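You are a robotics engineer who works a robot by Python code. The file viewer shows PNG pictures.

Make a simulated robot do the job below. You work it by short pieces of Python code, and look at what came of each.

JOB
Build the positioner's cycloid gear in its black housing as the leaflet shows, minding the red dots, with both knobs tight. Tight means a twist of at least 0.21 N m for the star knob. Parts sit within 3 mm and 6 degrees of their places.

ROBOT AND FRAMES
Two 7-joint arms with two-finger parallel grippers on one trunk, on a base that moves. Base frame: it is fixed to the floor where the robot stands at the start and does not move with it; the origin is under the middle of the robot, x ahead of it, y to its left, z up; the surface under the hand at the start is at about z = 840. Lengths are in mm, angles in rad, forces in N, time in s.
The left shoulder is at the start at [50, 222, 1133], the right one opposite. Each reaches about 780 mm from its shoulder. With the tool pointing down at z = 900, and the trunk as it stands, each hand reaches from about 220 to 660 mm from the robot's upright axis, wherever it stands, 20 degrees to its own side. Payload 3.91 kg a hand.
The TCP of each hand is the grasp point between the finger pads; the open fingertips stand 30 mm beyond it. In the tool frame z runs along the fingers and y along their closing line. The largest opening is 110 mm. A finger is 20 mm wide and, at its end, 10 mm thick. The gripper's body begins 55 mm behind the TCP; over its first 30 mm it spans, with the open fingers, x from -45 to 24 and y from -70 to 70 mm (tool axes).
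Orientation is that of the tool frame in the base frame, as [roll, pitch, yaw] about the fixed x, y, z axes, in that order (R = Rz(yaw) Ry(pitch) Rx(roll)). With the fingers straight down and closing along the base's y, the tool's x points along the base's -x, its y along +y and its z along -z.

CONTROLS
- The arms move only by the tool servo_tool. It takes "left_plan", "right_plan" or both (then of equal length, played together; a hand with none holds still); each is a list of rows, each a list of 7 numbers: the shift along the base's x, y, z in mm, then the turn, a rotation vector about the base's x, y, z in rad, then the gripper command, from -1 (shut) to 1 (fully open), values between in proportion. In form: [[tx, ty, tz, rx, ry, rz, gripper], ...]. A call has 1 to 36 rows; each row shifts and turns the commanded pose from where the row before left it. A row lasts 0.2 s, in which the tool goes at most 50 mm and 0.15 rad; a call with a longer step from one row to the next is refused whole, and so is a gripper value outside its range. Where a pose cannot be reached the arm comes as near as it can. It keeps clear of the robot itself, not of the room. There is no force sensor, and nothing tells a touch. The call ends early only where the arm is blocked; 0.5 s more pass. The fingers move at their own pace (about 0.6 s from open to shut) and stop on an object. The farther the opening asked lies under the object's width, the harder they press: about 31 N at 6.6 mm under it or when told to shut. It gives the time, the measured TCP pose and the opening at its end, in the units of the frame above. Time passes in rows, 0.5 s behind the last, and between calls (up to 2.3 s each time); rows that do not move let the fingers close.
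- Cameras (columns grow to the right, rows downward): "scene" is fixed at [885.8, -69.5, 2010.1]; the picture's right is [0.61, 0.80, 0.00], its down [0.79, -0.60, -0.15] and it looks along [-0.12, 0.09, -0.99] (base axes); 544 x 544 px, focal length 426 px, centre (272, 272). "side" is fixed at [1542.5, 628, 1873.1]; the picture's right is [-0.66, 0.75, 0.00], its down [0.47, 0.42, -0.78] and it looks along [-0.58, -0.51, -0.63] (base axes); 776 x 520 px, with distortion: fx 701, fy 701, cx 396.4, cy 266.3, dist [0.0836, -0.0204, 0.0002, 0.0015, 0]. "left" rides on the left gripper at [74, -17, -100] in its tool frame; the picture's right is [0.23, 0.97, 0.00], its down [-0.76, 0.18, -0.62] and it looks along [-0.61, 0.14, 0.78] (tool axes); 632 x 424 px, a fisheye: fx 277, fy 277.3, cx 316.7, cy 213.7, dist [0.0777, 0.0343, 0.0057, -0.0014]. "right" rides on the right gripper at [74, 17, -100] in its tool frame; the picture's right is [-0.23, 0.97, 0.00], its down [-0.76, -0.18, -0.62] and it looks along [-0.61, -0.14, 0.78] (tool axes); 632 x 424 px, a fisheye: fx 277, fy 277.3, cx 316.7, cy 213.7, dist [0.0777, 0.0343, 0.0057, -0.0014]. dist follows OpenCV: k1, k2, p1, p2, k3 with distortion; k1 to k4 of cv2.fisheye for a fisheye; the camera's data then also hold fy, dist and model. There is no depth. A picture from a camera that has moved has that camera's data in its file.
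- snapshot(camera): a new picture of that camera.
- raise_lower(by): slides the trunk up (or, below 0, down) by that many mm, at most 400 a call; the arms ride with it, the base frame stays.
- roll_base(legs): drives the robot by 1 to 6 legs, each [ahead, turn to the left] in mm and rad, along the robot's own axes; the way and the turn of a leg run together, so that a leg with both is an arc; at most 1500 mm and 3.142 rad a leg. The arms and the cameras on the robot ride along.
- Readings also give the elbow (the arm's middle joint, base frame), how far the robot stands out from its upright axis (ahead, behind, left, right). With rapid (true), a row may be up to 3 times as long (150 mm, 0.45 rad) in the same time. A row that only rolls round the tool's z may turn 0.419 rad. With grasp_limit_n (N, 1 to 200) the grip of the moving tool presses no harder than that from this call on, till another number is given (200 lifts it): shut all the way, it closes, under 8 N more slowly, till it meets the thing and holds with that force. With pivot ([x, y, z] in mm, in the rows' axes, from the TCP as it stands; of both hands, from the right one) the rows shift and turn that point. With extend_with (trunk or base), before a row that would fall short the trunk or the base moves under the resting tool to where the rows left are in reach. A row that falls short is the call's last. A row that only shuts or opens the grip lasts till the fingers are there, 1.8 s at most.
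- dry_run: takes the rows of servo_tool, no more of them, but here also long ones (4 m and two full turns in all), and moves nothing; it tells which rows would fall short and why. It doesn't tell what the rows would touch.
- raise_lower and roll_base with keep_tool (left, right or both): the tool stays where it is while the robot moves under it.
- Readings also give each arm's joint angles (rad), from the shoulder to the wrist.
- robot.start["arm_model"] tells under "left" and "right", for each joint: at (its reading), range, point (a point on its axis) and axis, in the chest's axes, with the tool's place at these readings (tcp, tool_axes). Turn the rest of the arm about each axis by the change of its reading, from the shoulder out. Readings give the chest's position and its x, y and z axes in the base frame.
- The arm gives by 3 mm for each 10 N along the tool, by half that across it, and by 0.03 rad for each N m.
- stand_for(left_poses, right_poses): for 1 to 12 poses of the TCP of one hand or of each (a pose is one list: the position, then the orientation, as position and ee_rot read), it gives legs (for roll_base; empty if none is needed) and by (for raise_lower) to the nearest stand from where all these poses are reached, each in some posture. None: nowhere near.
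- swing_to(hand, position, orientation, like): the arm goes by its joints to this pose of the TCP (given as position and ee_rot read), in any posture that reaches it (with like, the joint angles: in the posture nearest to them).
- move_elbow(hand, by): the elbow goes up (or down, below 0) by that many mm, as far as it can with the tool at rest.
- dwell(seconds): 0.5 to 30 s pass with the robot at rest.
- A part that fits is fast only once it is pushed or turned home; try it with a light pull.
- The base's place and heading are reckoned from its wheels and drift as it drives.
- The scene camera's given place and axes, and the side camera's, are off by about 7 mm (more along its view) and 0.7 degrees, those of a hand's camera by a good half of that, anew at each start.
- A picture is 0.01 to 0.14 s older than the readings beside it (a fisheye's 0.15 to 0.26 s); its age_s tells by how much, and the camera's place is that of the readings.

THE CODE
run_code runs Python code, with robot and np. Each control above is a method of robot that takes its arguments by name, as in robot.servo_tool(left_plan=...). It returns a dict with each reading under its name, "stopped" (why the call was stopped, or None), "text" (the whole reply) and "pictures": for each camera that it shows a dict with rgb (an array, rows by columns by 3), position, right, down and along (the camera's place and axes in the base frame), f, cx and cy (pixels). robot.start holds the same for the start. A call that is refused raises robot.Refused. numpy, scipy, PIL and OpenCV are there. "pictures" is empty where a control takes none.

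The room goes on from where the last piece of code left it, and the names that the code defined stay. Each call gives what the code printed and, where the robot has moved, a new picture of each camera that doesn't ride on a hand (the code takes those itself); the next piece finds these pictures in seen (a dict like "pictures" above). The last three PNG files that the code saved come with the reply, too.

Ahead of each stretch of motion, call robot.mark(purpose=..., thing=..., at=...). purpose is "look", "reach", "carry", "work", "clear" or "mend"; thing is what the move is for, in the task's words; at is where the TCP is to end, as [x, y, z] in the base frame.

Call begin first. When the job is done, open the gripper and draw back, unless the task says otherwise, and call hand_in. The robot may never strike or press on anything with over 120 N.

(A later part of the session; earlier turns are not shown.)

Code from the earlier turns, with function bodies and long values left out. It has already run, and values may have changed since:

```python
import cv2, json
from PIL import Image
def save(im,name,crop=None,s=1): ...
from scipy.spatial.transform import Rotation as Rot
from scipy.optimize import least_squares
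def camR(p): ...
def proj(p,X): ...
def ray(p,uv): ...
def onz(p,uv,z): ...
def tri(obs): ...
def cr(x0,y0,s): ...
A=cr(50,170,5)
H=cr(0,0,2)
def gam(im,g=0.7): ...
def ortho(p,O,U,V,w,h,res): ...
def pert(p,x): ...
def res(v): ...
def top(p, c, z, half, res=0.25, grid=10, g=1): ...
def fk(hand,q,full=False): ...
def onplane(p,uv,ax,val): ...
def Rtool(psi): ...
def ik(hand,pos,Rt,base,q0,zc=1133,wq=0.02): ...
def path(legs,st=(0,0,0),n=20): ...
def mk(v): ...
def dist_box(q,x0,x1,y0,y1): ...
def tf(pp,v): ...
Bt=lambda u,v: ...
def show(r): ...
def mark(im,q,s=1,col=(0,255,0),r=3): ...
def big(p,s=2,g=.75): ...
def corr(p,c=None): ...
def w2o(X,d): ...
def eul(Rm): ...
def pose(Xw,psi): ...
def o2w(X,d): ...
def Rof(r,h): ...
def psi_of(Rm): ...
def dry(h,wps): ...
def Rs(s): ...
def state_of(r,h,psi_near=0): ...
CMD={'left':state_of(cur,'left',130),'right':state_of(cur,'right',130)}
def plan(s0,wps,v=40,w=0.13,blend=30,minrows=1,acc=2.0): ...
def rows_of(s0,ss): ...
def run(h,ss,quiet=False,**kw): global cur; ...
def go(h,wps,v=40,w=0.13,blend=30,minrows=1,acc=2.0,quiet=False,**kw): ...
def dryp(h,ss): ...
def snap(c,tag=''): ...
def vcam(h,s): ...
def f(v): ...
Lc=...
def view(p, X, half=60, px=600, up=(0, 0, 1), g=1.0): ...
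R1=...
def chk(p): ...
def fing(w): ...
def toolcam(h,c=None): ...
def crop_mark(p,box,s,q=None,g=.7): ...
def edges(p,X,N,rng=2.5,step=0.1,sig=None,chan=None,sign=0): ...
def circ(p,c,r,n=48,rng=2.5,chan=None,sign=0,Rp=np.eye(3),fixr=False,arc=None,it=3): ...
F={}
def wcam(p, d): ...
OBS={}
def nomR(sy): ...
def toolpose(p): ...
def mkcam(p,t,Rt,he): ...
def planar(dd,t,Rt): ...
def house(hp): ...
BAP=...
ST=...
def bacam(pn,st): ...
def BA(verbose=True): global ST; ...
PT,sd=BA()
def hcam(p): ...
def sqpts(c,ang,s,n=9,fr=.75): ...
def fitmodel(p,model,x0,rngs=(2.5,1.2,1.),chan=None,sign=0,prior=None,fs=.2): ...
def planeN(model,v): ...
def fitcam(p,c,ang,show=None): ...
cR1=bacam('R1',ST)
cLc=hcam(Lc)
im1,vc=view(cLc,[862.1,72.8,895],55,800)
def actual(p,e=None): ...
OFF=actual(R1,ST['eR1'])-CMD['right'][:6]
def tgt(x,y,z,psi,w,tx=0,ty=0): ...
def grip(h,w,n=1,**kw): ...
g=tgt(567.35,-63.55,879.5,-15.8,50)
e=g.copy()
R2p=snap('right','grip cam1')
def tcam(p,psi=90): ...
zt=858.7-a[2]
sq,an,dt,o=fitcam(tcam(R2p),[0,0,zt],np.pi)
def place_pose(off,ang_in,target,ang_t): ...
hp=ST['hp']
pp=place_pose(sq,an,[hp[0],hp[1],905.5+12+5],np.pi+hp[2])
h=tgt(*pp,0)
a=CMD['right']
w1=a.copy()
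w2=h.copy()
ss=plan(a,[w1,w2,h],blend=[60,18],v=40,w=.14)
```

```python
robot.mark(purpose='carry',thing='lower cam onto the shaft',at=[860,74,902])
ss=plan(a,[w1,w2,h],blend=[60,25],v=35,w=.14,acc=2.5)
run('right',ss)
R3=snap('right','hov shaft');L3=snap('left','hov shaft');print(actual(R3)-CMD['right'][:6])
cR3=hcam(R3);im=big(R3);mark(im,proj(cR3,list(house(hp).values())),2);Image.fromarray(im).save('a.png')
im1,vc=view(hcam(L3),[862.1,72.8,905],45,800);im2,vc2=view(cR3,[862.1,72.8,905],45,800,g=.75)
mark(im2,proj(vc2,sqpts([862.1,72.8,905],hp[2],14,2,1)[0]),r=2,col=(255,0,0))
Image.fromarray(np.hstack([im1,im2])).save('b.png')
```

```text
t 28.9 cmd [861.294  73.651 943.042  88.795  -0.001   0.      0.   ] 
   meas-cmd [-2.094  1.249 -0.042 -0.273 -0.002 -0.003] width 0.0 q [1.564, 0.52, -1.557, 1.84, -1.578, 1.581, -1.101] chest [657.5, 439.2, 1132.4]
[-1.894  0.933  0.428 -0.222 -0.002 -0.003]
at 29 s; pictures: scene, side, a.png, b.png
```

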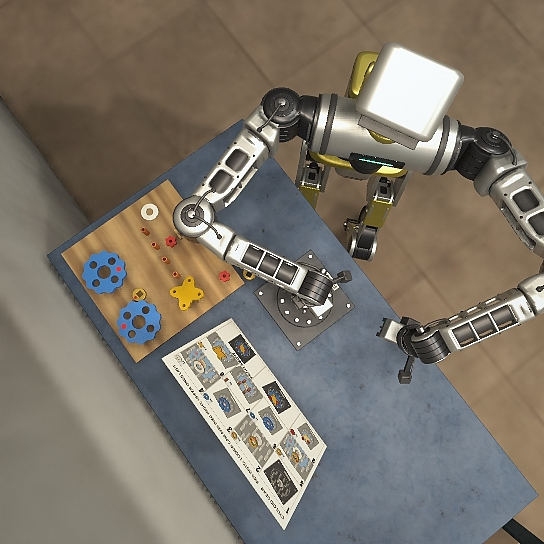

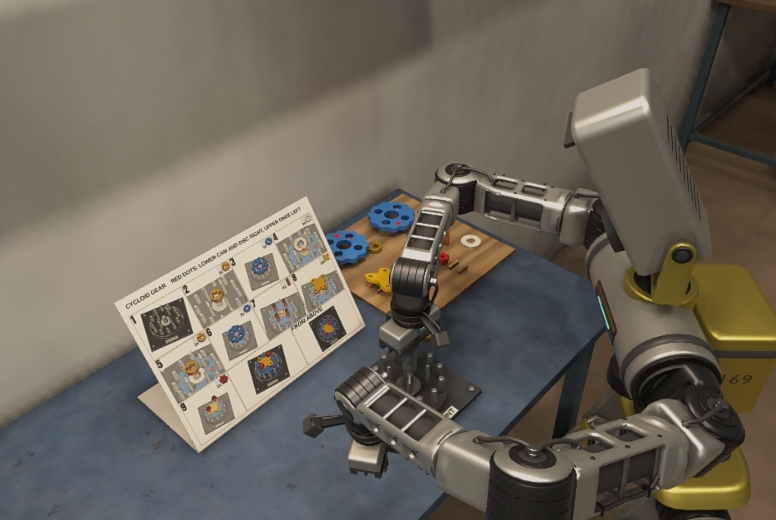

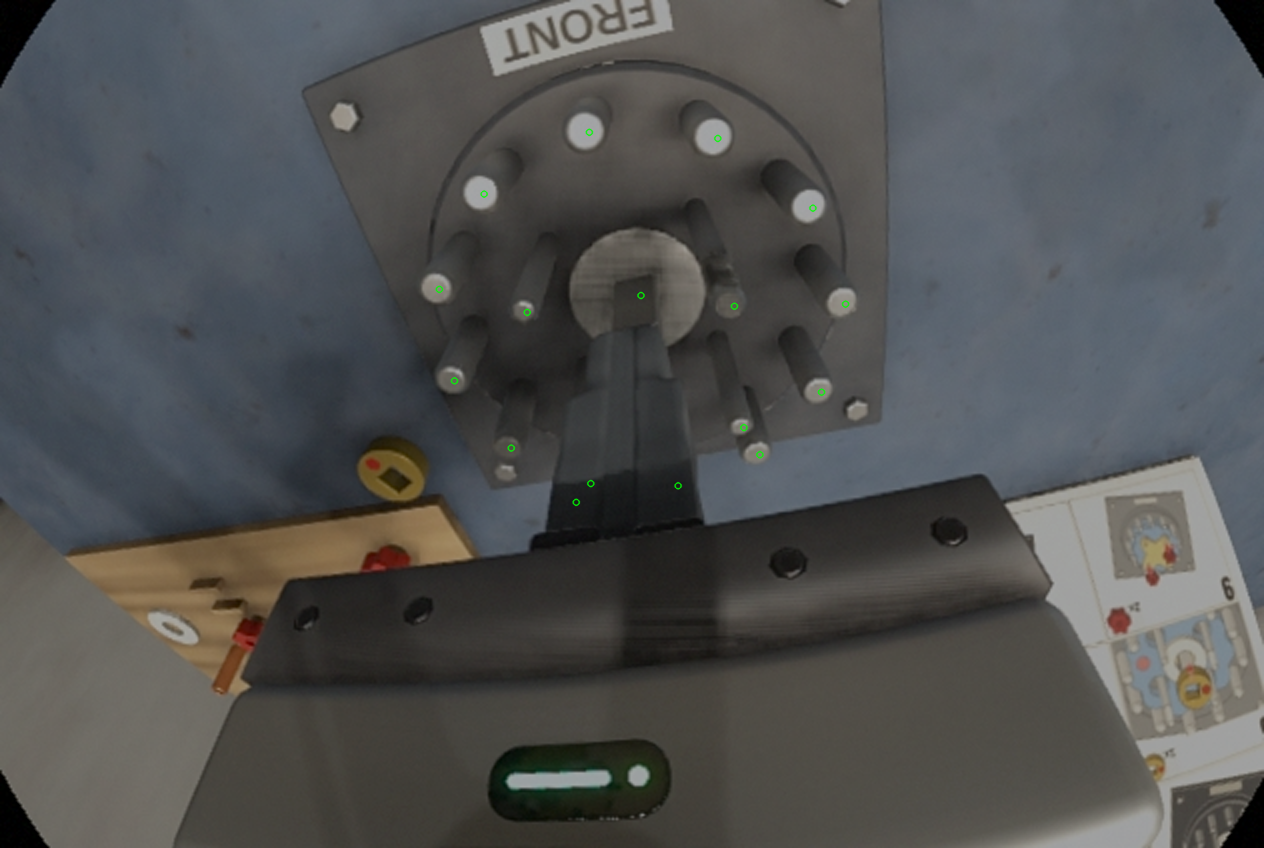

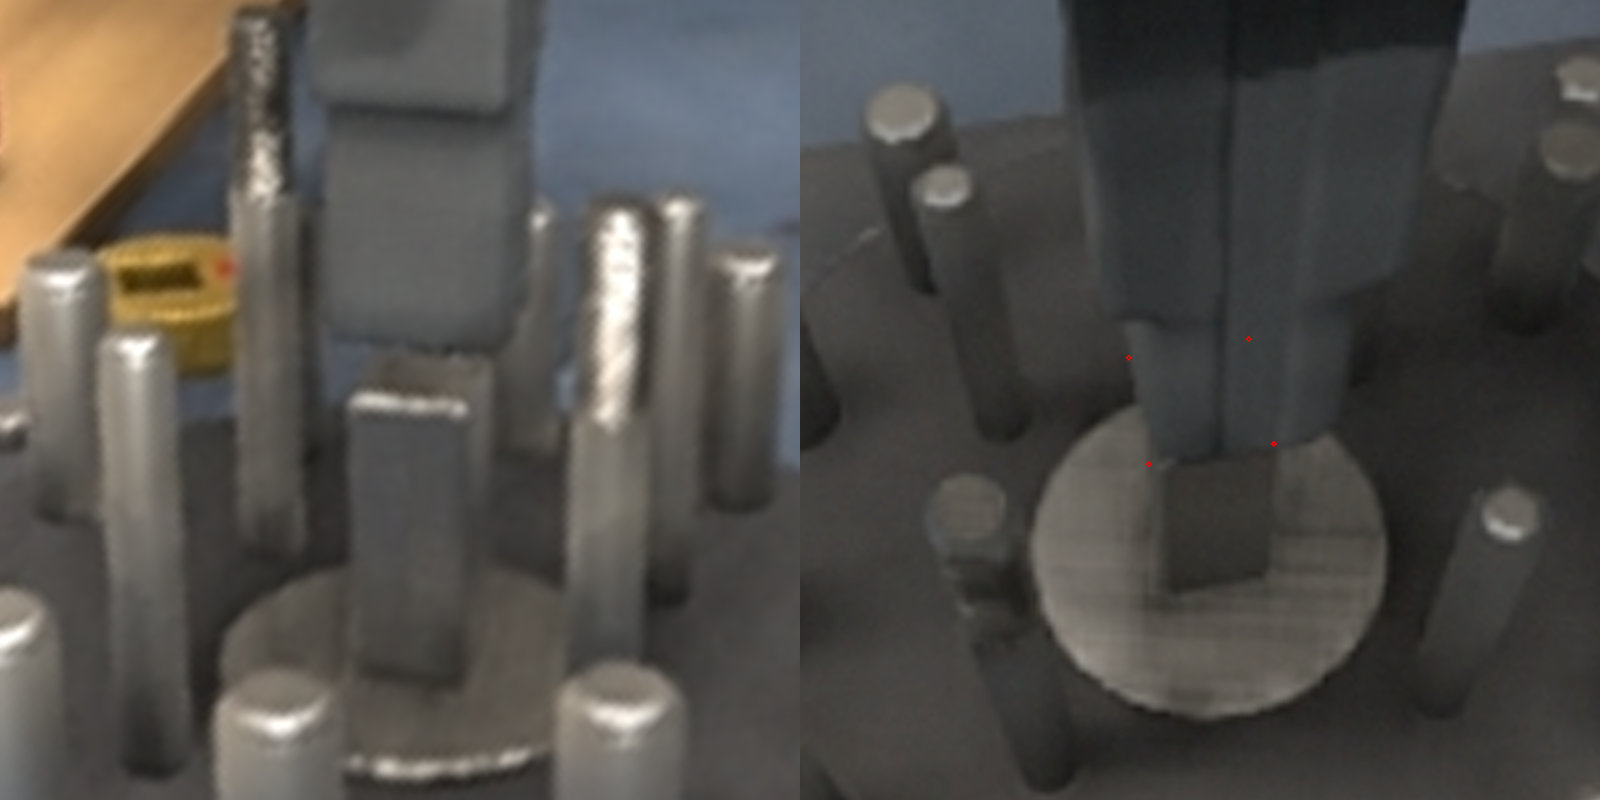

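```python
def addpic(pn,p,keys,cam=None,rng=2.5,fr='C',q=.6):
    BAP[pn]=(p,fr);cam=cam or hcam(p);out=[]
    for k in keys:
        X=PT[k];_,r,ch,sg=F[k];u=proj(cam,X)[0];h,w=p['rgb'].shape[:2]
        if not(4<u[0]<w-4 and 4<u[1]<h-4):continue
        rr=circ(cam,X,r,rng=rng,chan=ch,sign=sg)
        if rr is not None and abs(rr[1]-r)<1.0 and rr[3]>q and np.linalg.norm(rr[0]-X)<3:
            OBS[pn,k]=proj(cam,rr[0])[0];out.append('%s r%.1f'%(k,rr[1]))
    print(pn,out)
for k in F:
    if k[0]=='r':F[k]=(F[k][0],4.6)+F[k][2:]
for k in('p1','p3'):F[k]=(F[k][0],2.8)+F[k][2:]
for k in('p0','p2'):F[k]=(F[k][0],3.2)+F[k][2:]
F['collar']=(F['collar'][0],23.9)+F['collar'][2:];F['washer']=(F['washer'][0],24)+F['washer'][2:]
addpic('R3',R3,['r0','r1','r2','r3','r4','r5','r6','r11','r10','p0','p1','p3','collar','bolt1','bolt3','bolt4'])
addpic('R2',R2p,['sl1','sl2','sl3','sl4','knob1','cam2dot','discA dot','discA','discA0','discA3'])
PT,sd=BA()
cR3=bacam('R3',ST)
X,e=tri([(cR3,H(373,464)),(bacam('S',ST),(253,275))]);print(X,e)
sc=seen['scene'];cS=dict(bacam('S',ST));cS['rgb']=sc['rgb'];cS.pop('_f',None)
X=onz(cR3,H(373,464),851);print(X)
Image.fromarray(np.hstack([top(cR3,X,851,35,.1,5,.75),top(cS,X,851,35,.1,5)])).save('a.png')
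save(sc['rgb'],'b.png',(50,170,290,380),4)
```

```text
R3 ['r0 r4.5', 'r1 r4.5', 'r2 r4.5', 'r3 r4.4', 'r4 r4.5', 'r5 r4.5', 'r6 r4.9', 'r11 r4.6', 'r10 r4.5', 'p0 r3.3', 'p1 r2.7', 'p3 r2.9', 'collar r23.8', 'bolt1 r4.7', 'bolt3 r5.0', 'bolt4 r5.1']
R2 ['sl3 r4.4', 'sl4 r4.4', 'knob1 r4.4']
he_right [ 5.598  1.475 -3.196 -0.003  0.002  0.002] sd [0.302 0.241 0.475 0.001 0.001 0.002]
he_left [-0.279 -1.112  2.093 -0.     0.     0.004] sd [0.859 0.758 0.976 0.001 0.002 0.002]
A [-12.955  19.152  -0.028] sd [0.892 0.765 0.001]
B [ 0.365  0.644 -0.001] sd [0.452 0.451 0.001]
hp [861.57   73.126  -0.033  62.103 900.636  35.651 938.49  918.755 868.028] sd [0.311 0.34  0.002 0.121 0.679 0.088 0.666 0.677 0.775]
S 42 med 0.10 [ 1.592 -1.964  0.97 ] [-0.326 -0.766  0.092] []
D 26 med 0.07 [ 2.561  0.621 -3.452] [-0.212 -0.084  0.197] []
L 20 med 0.06 [ 0.236  0.093 -0.051] [ 0.027 -0.033  0.007] []
R 18 med 0.07 [-0.266 -0.085 -0.01 ] [0.036 0.018 0.018] []
Ra 38 med 0.08 [-0.06  -0.102  0.112] [-0.033  0.034 -0.021] []
La 4 med 0.12 [ 0.075  0.128 -0.077] [ 0.023 -0.01   0.016] []
Rb 36 med 0.07 [-0.444  0.493  0.18 ] [-0.003  0.07  -0.086] []
Lb 7 med 0.07 [-0.339 -0.041  0.093] [-0.014  0.054 -0.038] []
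R1 12 med 0.11 [ 0.166 -0.133  0.047] [-0.019  0.02   0.109] []
R3 16 med 0.17 [ 0.249 -0.369  0.384] [-0.033 -0.076 -0.019] []
R2 3 med 0.09 [ 0.305  0.062 -1.014] [ 0.022 -0.015  0.006] []
[717.515  10.867 853.806] [7.80308064492602, 2.824710049630434]
[708.722  13.533 851.   ]
at 29 s; pictures: a.png, b.png
```

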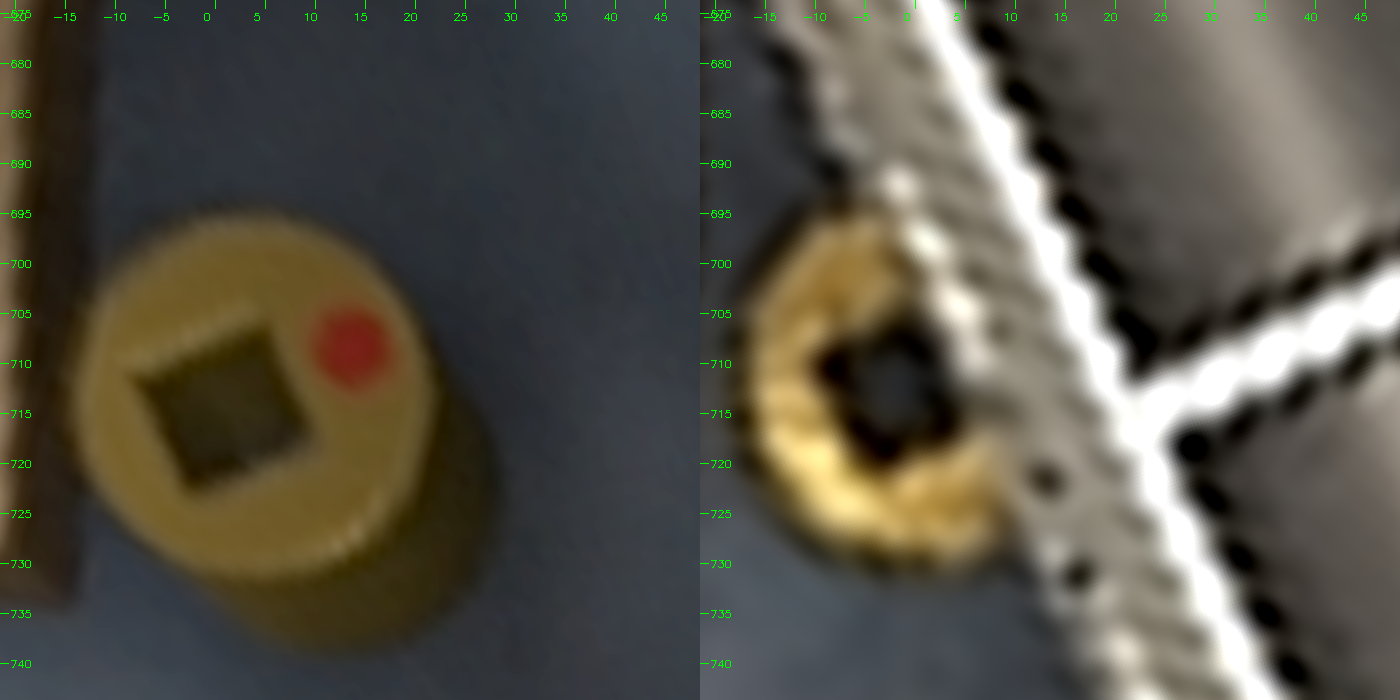

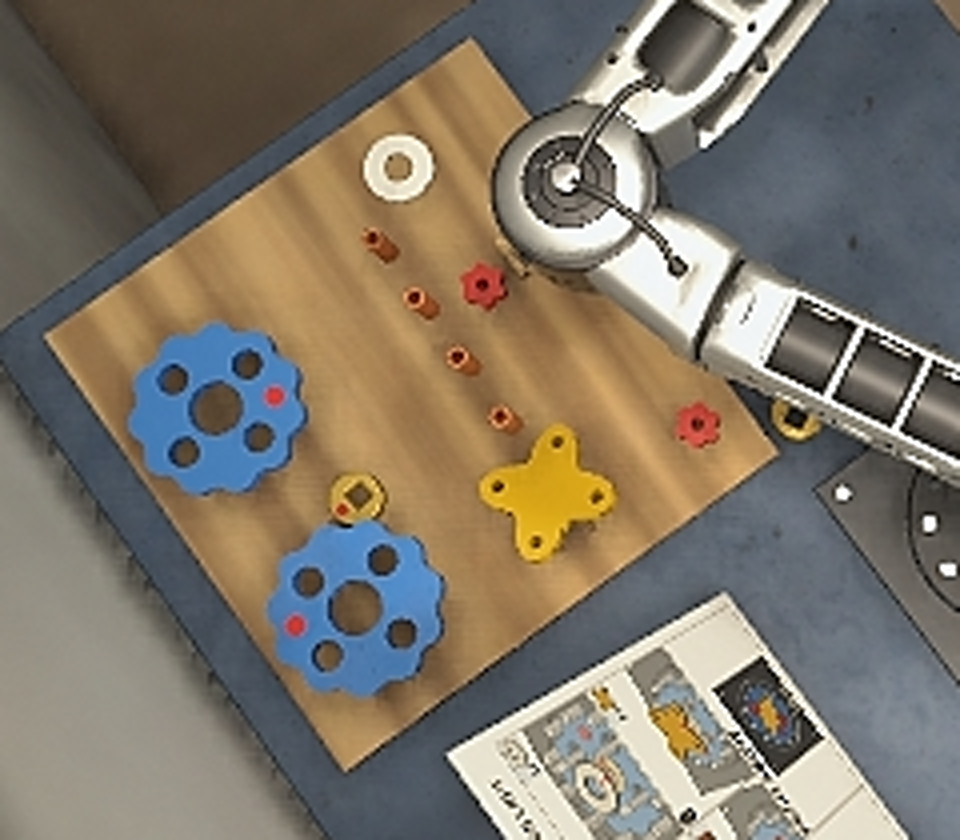

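```python
OFF=np.array([-1.6,.6,1.3,-.2,-.001,-.002])
robot.mark(purpose='mend',thing='lower cam that slipped onto the table',at=[711.3,1.6,868])
h=tgt(711.3,1.6,910,112,48);a=CMD['right']
w1=a.copy();w1[2]=988;w1[6]=10
w2=h.copy();w2[2]=988;w2[:2]+=(a-h)[:2]*.15
ss=plan(a,[w1,w2,h],blend=[18,50],v=40)
run('right',ss)
R4=snap('right','hov cam1 again');c4=hcam(R4);print(actual(R4)-CMD['right'][:6])
for z in(847.5,848.5,849.5): sq,an,dt,o=fitcam(c4,[711.3,1.6,z],np.radians(114))
dd=circ(cR3,[707,11.7,848.5],4,chan=(1,-1,0),sign=-1);print(tri([(cR3,proj(cR3,dd[0])[0]),(c4,proj(c4,dt[0])[0])]))
Image.fromarray(big(R4)).save('a.png')
```

```text
t 31.3 cmd [712.9     1.    908.7   112.2     0.001   0.002  48.   ] 
   meas-cmd [-1.3    1.1    0.2   -0.072  0.002  0.   ] width 47.9 q [1.456, 1.082, -1.557, 2.107, -1.66, 1.524, -1.805] chest [656.5, 439.4, 1133.1]
[-1.138  0.923  0.363 -0.086  0.002  0.   ]
square [713.184  -2.504] ang 115.06808923572599 side 14.618719116126359 res 0.06432549226372285 | dot (array([707.079,  10.626, 847.5  ]), np.float64(4.056017599484175)) dot ang 114.93684154998095 dist 14.479136556371534 | outer (array([711.791,   0.388, 847.5  ]), np.float64(18.117039323589857), np.float64(0.06252966202260163), np.float64(1.0))
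square [713.102  -1.989] ang 115.07247078024163 side 14.528296639349096 res 0.06252549264565208 | dot (array([707.029,  11.061, 848.5  ]), np.float64(4.029488823962288)) dot ang 114.95664509014286 dist 14.393195187726251 | outer (array([711.717,   0.883, 848.5  ]), np.float64(18.007933414069225), np.float64(0.06000664692940557), np.float64(1.0))
square [713.019  -1.475] ang 115.06729534451415 side 14.440172248621368 res 0.066866430232701 | dot (array([706.985,  11.492, 849.5  ]), np.float64(4.005796399325105)) dot ang 114.95396275409111 dist 14.302422813212694 | outer (array([711.643,   1.379, 849.5  ]), np.float64(17.898146027178054), np.float64(0.0595761873288807), np.float64(1.0))
(array([725.57 ,  18.681, 922.275]), [53.665886933719214, 786.5063724034966])
at 31 s; pictures: scene, side, a.png
```

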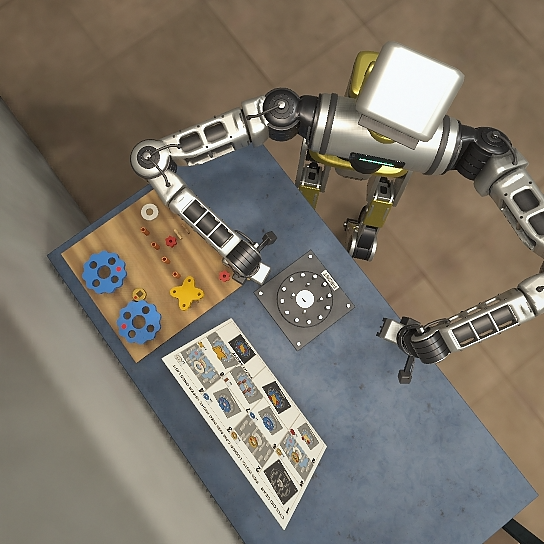

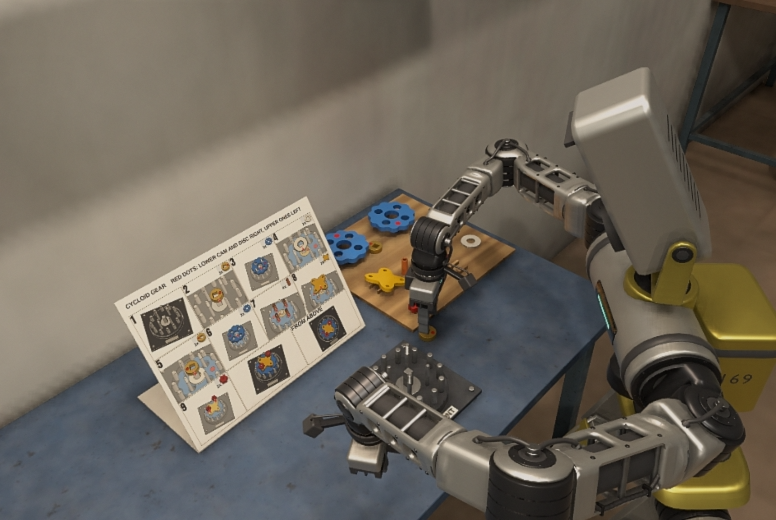

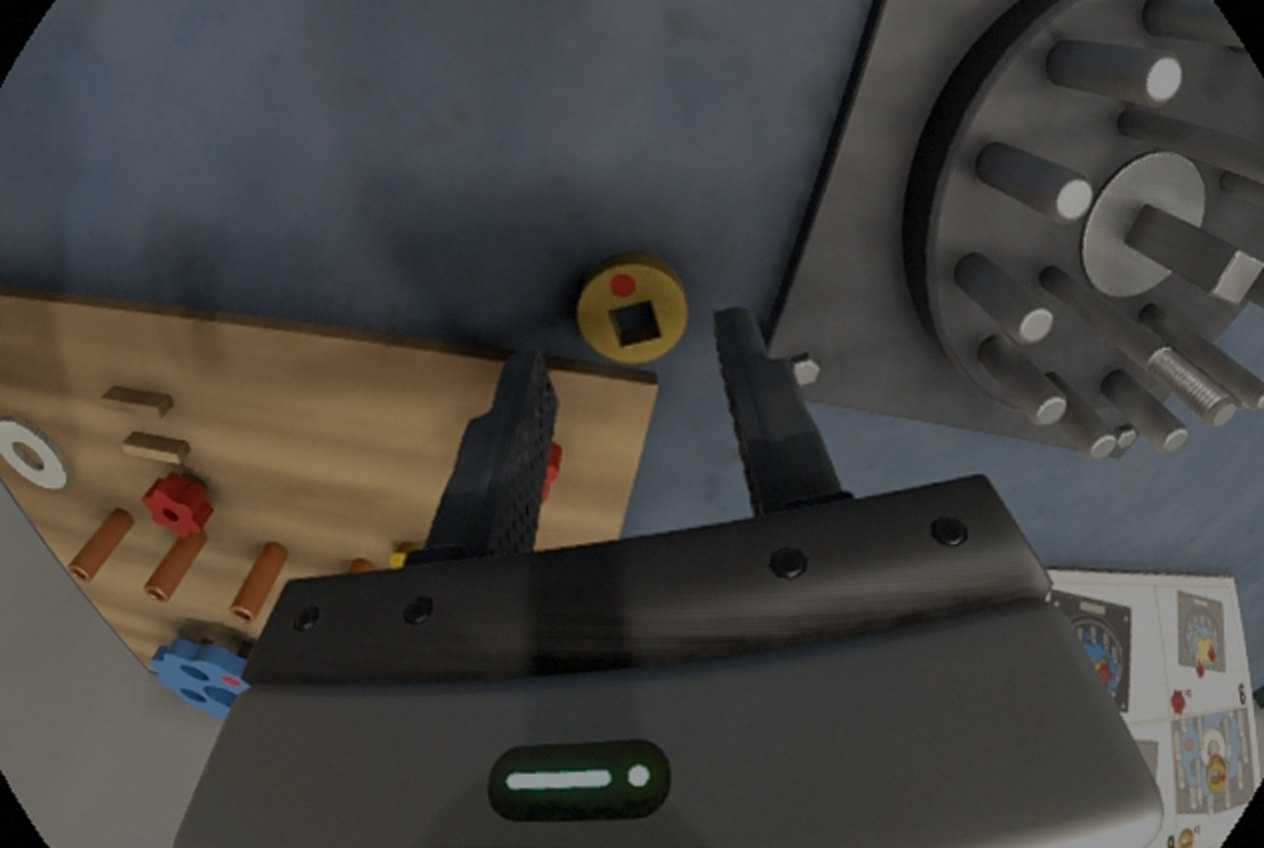

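```python
print(tri([(cR3,proj(cR3,dd[0])[0]),(c4,proj(c4,dt)[0])]))
print('tray edge',onz(c4,H(656,382),846.5),onz(c4,H(400,349),846.5),'bottom',onz(c4,H(656,371),836.5),onz(c4,H(400,339),836.5))
cS=dict(bacam('S',ST));cS['rgb']=seen['scene']['rgb'];cS.pop('_f',None)
cD=dict(bacam('D',ST));cD['rgb']=seen['side']['rgb'];cD.pop('_f',None)
for ps in(110,115):
    Rt=Rtool(ps);print(ps,[ (np.array([711.6,1.2,0])+Rt@[x,-y,0])[:2] for x in(-10,10) for y in(22,32)])
Image.fromarray(top(c4,[700,-5],846.5,45,.1,5,.7)).save('a.png')
```

```text
(array([706.859,  11.864, 849.149]), [0.48964580923871626, 0.789537759039732])
tray edge [724.458 -24.958 846.5  ] [631.338 -24.293 846.5  ] bottom [725.081 -26.543 836.5  ] [627.614 -26.27  836.5  ]
110 [array([694.347, -15.721]), array([684.95 , -19.142]), array([687.507,   3.072]), array([678.11 ,  -0.348])]
115 [array([695.887, -17.161]), array([686.824, -21.387]), array([687.435,   0.965]), array([678.372,  -3.261])]
at 31 s; pictures: a.png
```

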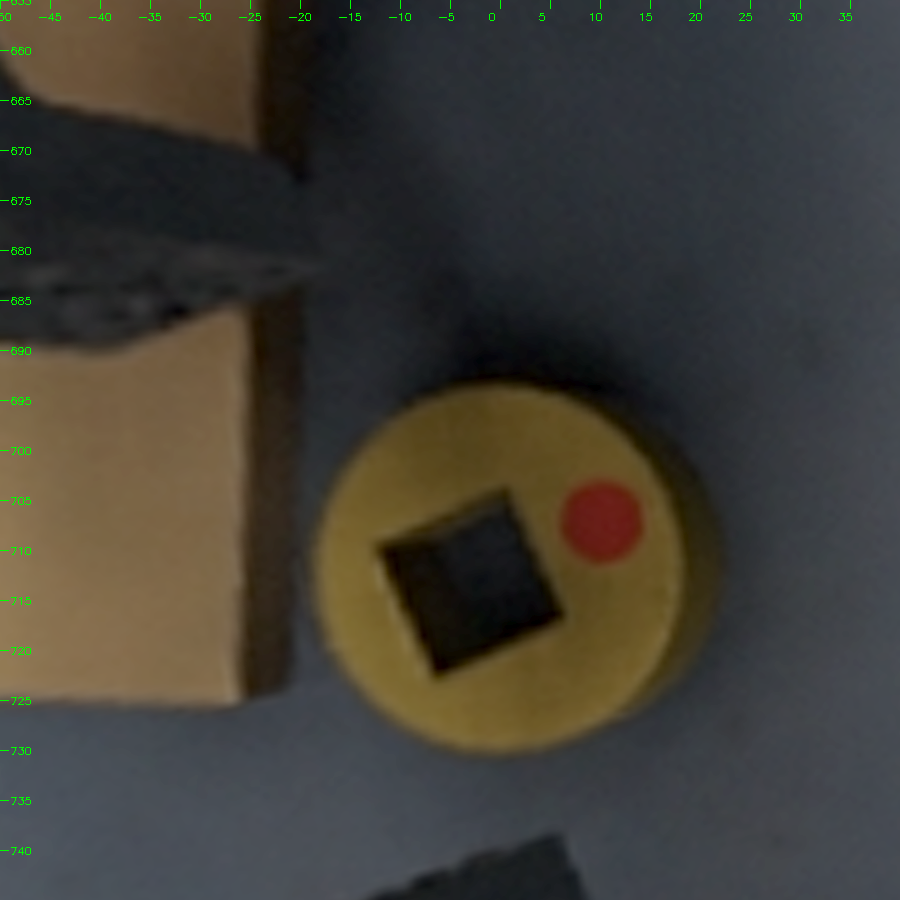

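```python
g=tgt(711.6,1.3,868.3,112.5,44)
ss=plan(CMD['right'],[g],v=20);e=g.copy();e[6]=0
run('right',np.r_[ss,[g,e]])
R5=snap('right','grip cam1 b');a5=actual(R5);print(a5,a5-CMD['right'][:6])
zt=849.2-a5[2];print(zt);r5=fitcam(tcam(R5),[0,0,zt],np.radians(92.5))
u=CMD['right'].copy();u[2]+=25
go('right',[u],v=20)
R6=snap('right','lift cam1 b');r6=fitcam(tcam(R6),[0,0,zt],np.radians(92.5))
Image.fromarray(np.hstack([crop_mark(p,(250,130,380,240),6) for p in(R5,R6)])).save('a.png')
```

```text
t 33.3 cmd [713.2     0.7   867.    112.7     0.001   0.002   0.   ] 
   meas-cmd [-1.3    0.3    3.1   -0.056 -0.001 -0.001] width 34.8 q [1.375, 1.068, -1.614, 2.084, -1.759, 1.431, -1.81] chest [657.3, 440.2, 1136.1]
[710.979   1.376 870.667 112.566  -0.001  -0.001] [-2.221  0.676  3.667 -0.134 -0.002 -0.003]
-21.466629149169194
square [-0.408 -4.557] ang 92.56392375359471 side 14.464908094130818 res 0.08063344692322627 | dot (array([ -0.89 ,   9.829, -21.467]), np.float64(4.032162232634178)) dot ang 91.91943866264748 dist 14.394159475525628 | outer (array([ -0.465,  -1.451, -21.467]), np.float64(18.03411223845961), np.float64(0.106782786742544), np.float64(0.9027777777777778))
t 34.4 cmd [713.2     0.7   892.    112.7     0.001   0.002   0.   ] 
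   meas-cmd [-2.5    1.6   -0.1   -0.056 -0.002 -0.004] width 34.8 q [1.414, 1.077, -1.583, 2.1, -1.71, 1.478, -1.808] chest [657.3, 439.7, 1136.1]
square [-0.451 -4.465] ang 92.61323353401649 side 14.539287134684953 res 0.08089037072927956 | dot (array([ -0.889,   9.91 , -21.467]), np.float64(4.012811556202558)) dot ang 91.74604238120048 dist 14.38083600442374 | outer (array([ -0.533,  -1.497, -21.467]), np.float64(18.06177624943831), np.float64(0.12536085214077863), np.float64(0.8194444444444444))
at 34 s; pictures: scene, side, a.png
```

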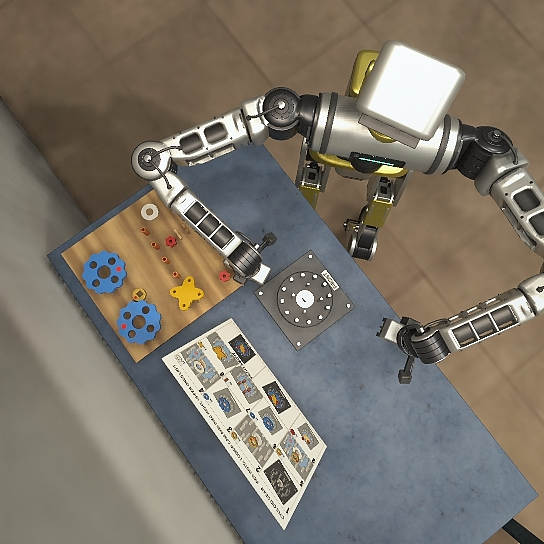

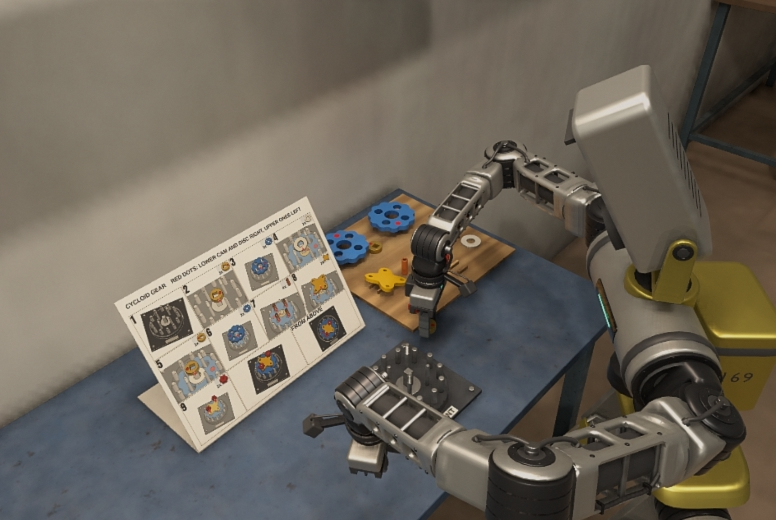

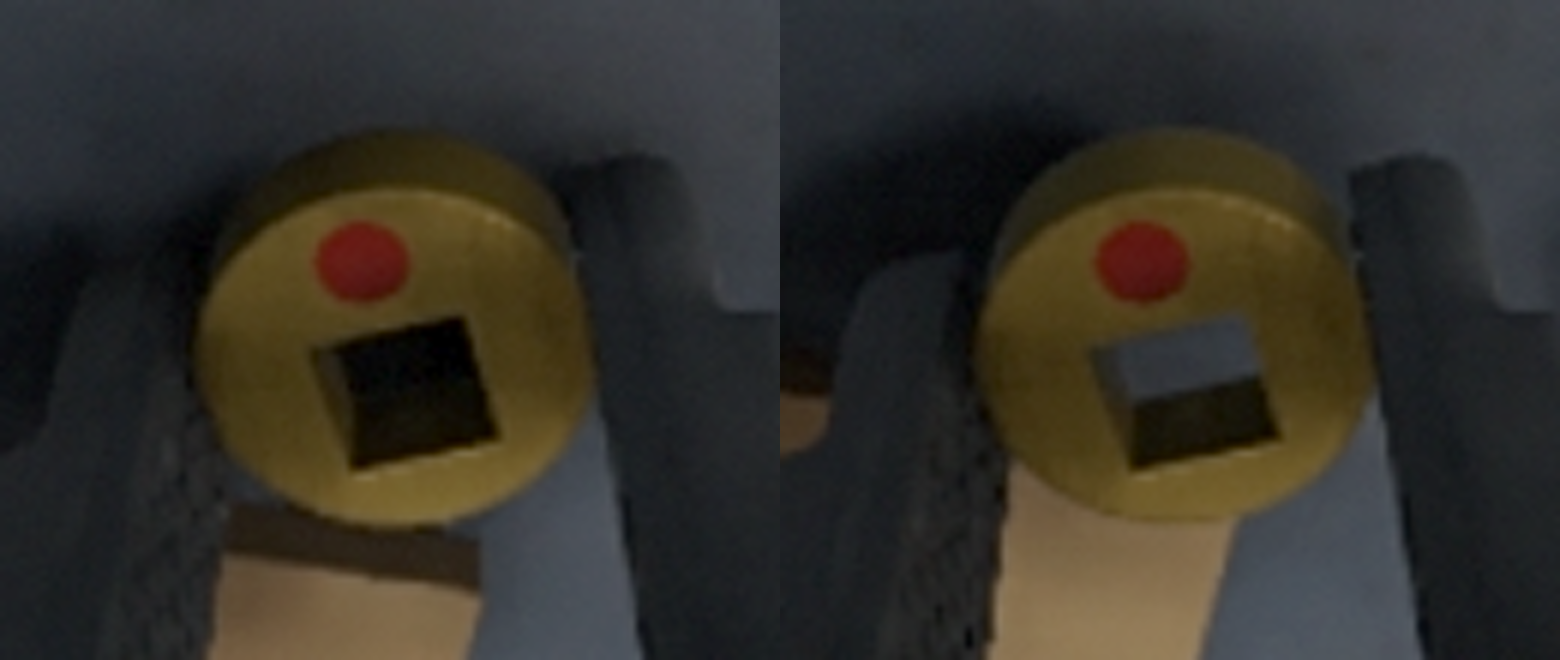

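```python
t6=tcam(R6);sq,an,dt,o=r6
def zfit(p,Xf,N,z0,rng=2.5,chan=None,sign=0):
    # find z where curve Xf(z) matches an edge
    zs=np.arange(z0-4,z0+4,.25);sc=[]
    for z in zs:
        X=Xf(z);a=proj(p,X+.25*N).astype(np.float32);b=proj(p,X-.25*N).astype(np.float32)
        im=p['rgb'].astype(np.float32);va=cv2.remap(im,a[None,:,0],a[None,:,1],cv2.INTER_CUBIC)[0];vb=cv2.remap(im,b[None,:,0],b[None,:,1],cv2.INTER_CUBIC)[0]
        sc.append(np.linalg.norm((va-vb).mean(0)))
    return zs[np.argmax(sc)]
a_=np.radians(np.linspace(50,100,20));N=np.c_[np.cos(a_),np.sin(a_),0*a_]
print('outer bottom',zt-zfit(t6,lambda z:np.r_[o[0][:2],z]+17.8*N,N,zt-11))
X,N2=sqpts(sq,an,14.5);X=X[18:27][2:6];N2=N2[18:27][2:6]
print('hole bottom',zt-zfit(t6,lambda z:np.c_[X[:,:2],np.full(len(X),z)],N2,zt-11))
# tray corner from several pictures
ob=[(c4,H(656,382)),(bacam('Ra',ST),H(396,171)),(bacam('R',ST),H(781,493)),(bacam('S',ST),A(972,567)),(bacam('L',ST),H(423,454)),(bacam('La',ST),H(201,114)),(cR3,H(439,504))]
print(tri(ob))
im1,vc=view(c4,[724,-25,845],12,500,g=.7);im2,vc2=view(cR3,[724,-25,845],12,500,g=.7);im3,vc3=view(bacam('Ra',ST),[724,-25,845],12,500,g=.7)
for im,v in((im1,vc),(im2,vc2),(im3,vc3)):mark(im,proj(v,[[724,-25,z] for z in(836,840,845,850)]))
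Image.fromarray(np.hstack([im1,im2,im3])).save('a.png')
im1,vc=view(c4,PT['washer'],35,600,g=.8);im2,vc2=view(cR3,PT['washer'],35,600,g=.8);im3,vc3=view(hcam(Lc),PT['washer'],35,600,g=.8)
Image.fromarray(np.hstack([im1,im2,im3])).save('b.png')
```

```text
outer bottom 12.75
hole bottom 11.5
(array([724.744, -26.22 , 844.689]), [0.10936179501779039, 0.2580034975238636, 0.7325697867923837, 0.47678950985037705, 0.16730413164463442, 0.9888326934024693, 0.30792455014703374])
at 34 s; pictures: a.png, b.png
```

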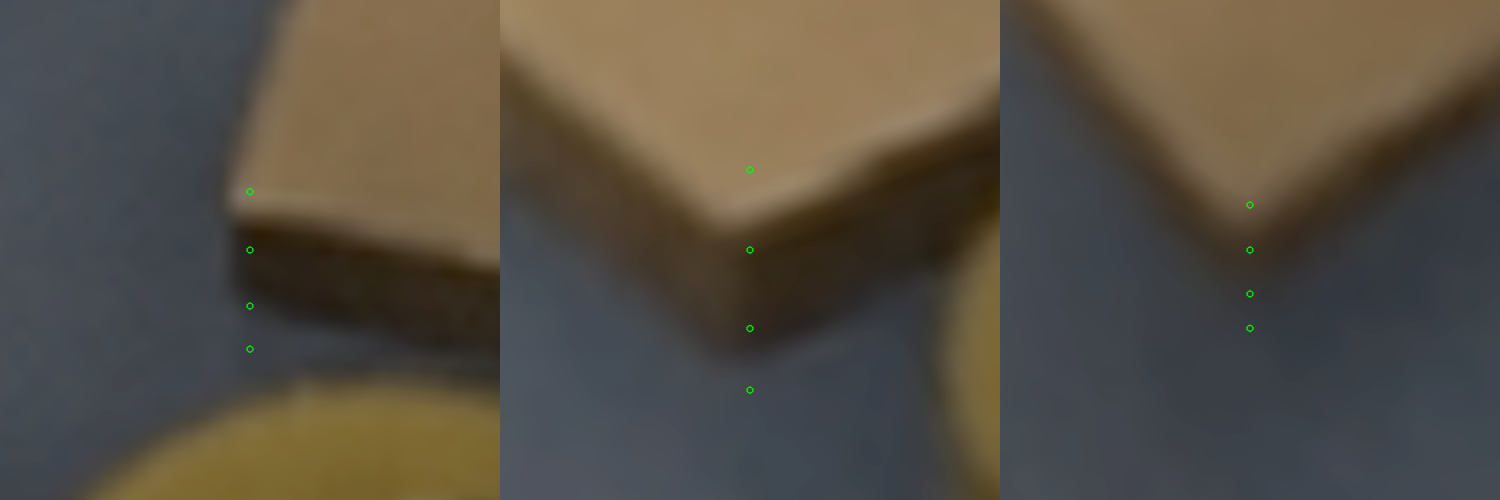

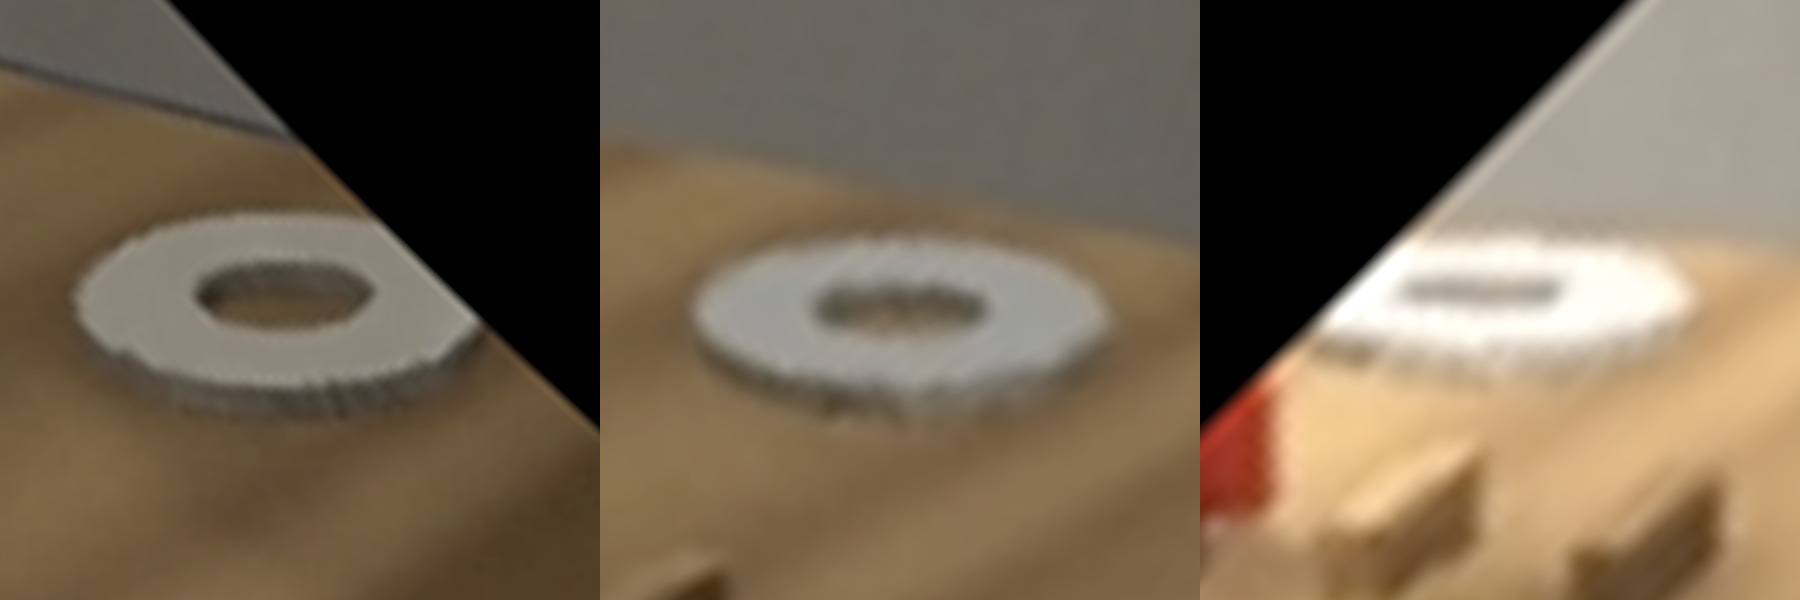

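```python
hp=ST['hp'];OFF=np.array([-1.8,.9,.4,-.1,0,-.002])
sq,an,dt,o=fitcam(tcam(R6),[0,0,-20.8],np.radians(92.5));an=np.radians(92.3)
pp=place_pose(sq,an,[hp[0],hp[1],905.5+12+5],np.pi+hp[2]);print(pp)
h=tgt(*pp,0);a=CMD['right']
w1=a.copy();w1[2]=990;w1[:2]+=(h-a)[:2]*.1;w1[3]+=15
w2=h.copy();w2[2]=990
ss=plan(a,[w1,w2,h],blend=[50,20],v=30,w=.13,acc=2.5);t=dryp('right',ss);print(len(ss),t)
if 'every row' in t:
    robot.mark(purpose='carry',thing='lower cam onto the shaft',at=[pp[0],pp[1],901])
    run('right',ss)
    R7=snap('right','hov shaft');L7=snap('left','hov shaft');print(actual(R7)-CMD['right'][:6])
    c7=hcam(R7);im=big(R7);mark(im,proj(c7,list(house(hp).values())),2);Image.fromarray(im).save('a.png')
    im1,vc=view(hcam(L7),[862.1,72.8,905],45,800);im2,vc2=view(c7,[862.1,72.8,905],45,800,g=.75)
    Image.fromarray(np.hstack([im1,im2])).save('b.png')
```

```text
square [-0.349 -4.012] ang 92.6312218730052 side 14.463858180782386 res 0.07896448912957482 | dot (array([ -0.782,  10.281, -20.8  ]), np.float64(3.992927474850317)) dot ang 91.73382256991746 dist 14.29921483139763 | outer (array([ -0.431,  -1.065, -20.8  ]), np.float64(17.965861145714555), np.float64(0.12506697854620993), np.float64(0.8194444444444444))
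[857.594  73.766 943.3   175.823]
14 every row is in reach
t 37.7 cmd [859.394  72.866 942.9   175.923   0.      0.002   0.   ] 
   meas-cmd [-3.094 -1.366 -0.4   -0.312  0.002  0.003] width 34.8 q [1.548, 0.527, -1.541, 1.836, -1.58, 1.597, -2.632] chest [657.2, 439.3, 1132.1]
[-2.951 -0.873 -0.189 -0.334  0.003  0.003]
at 38 s; pictures: scene, side, a.png, b.png
```

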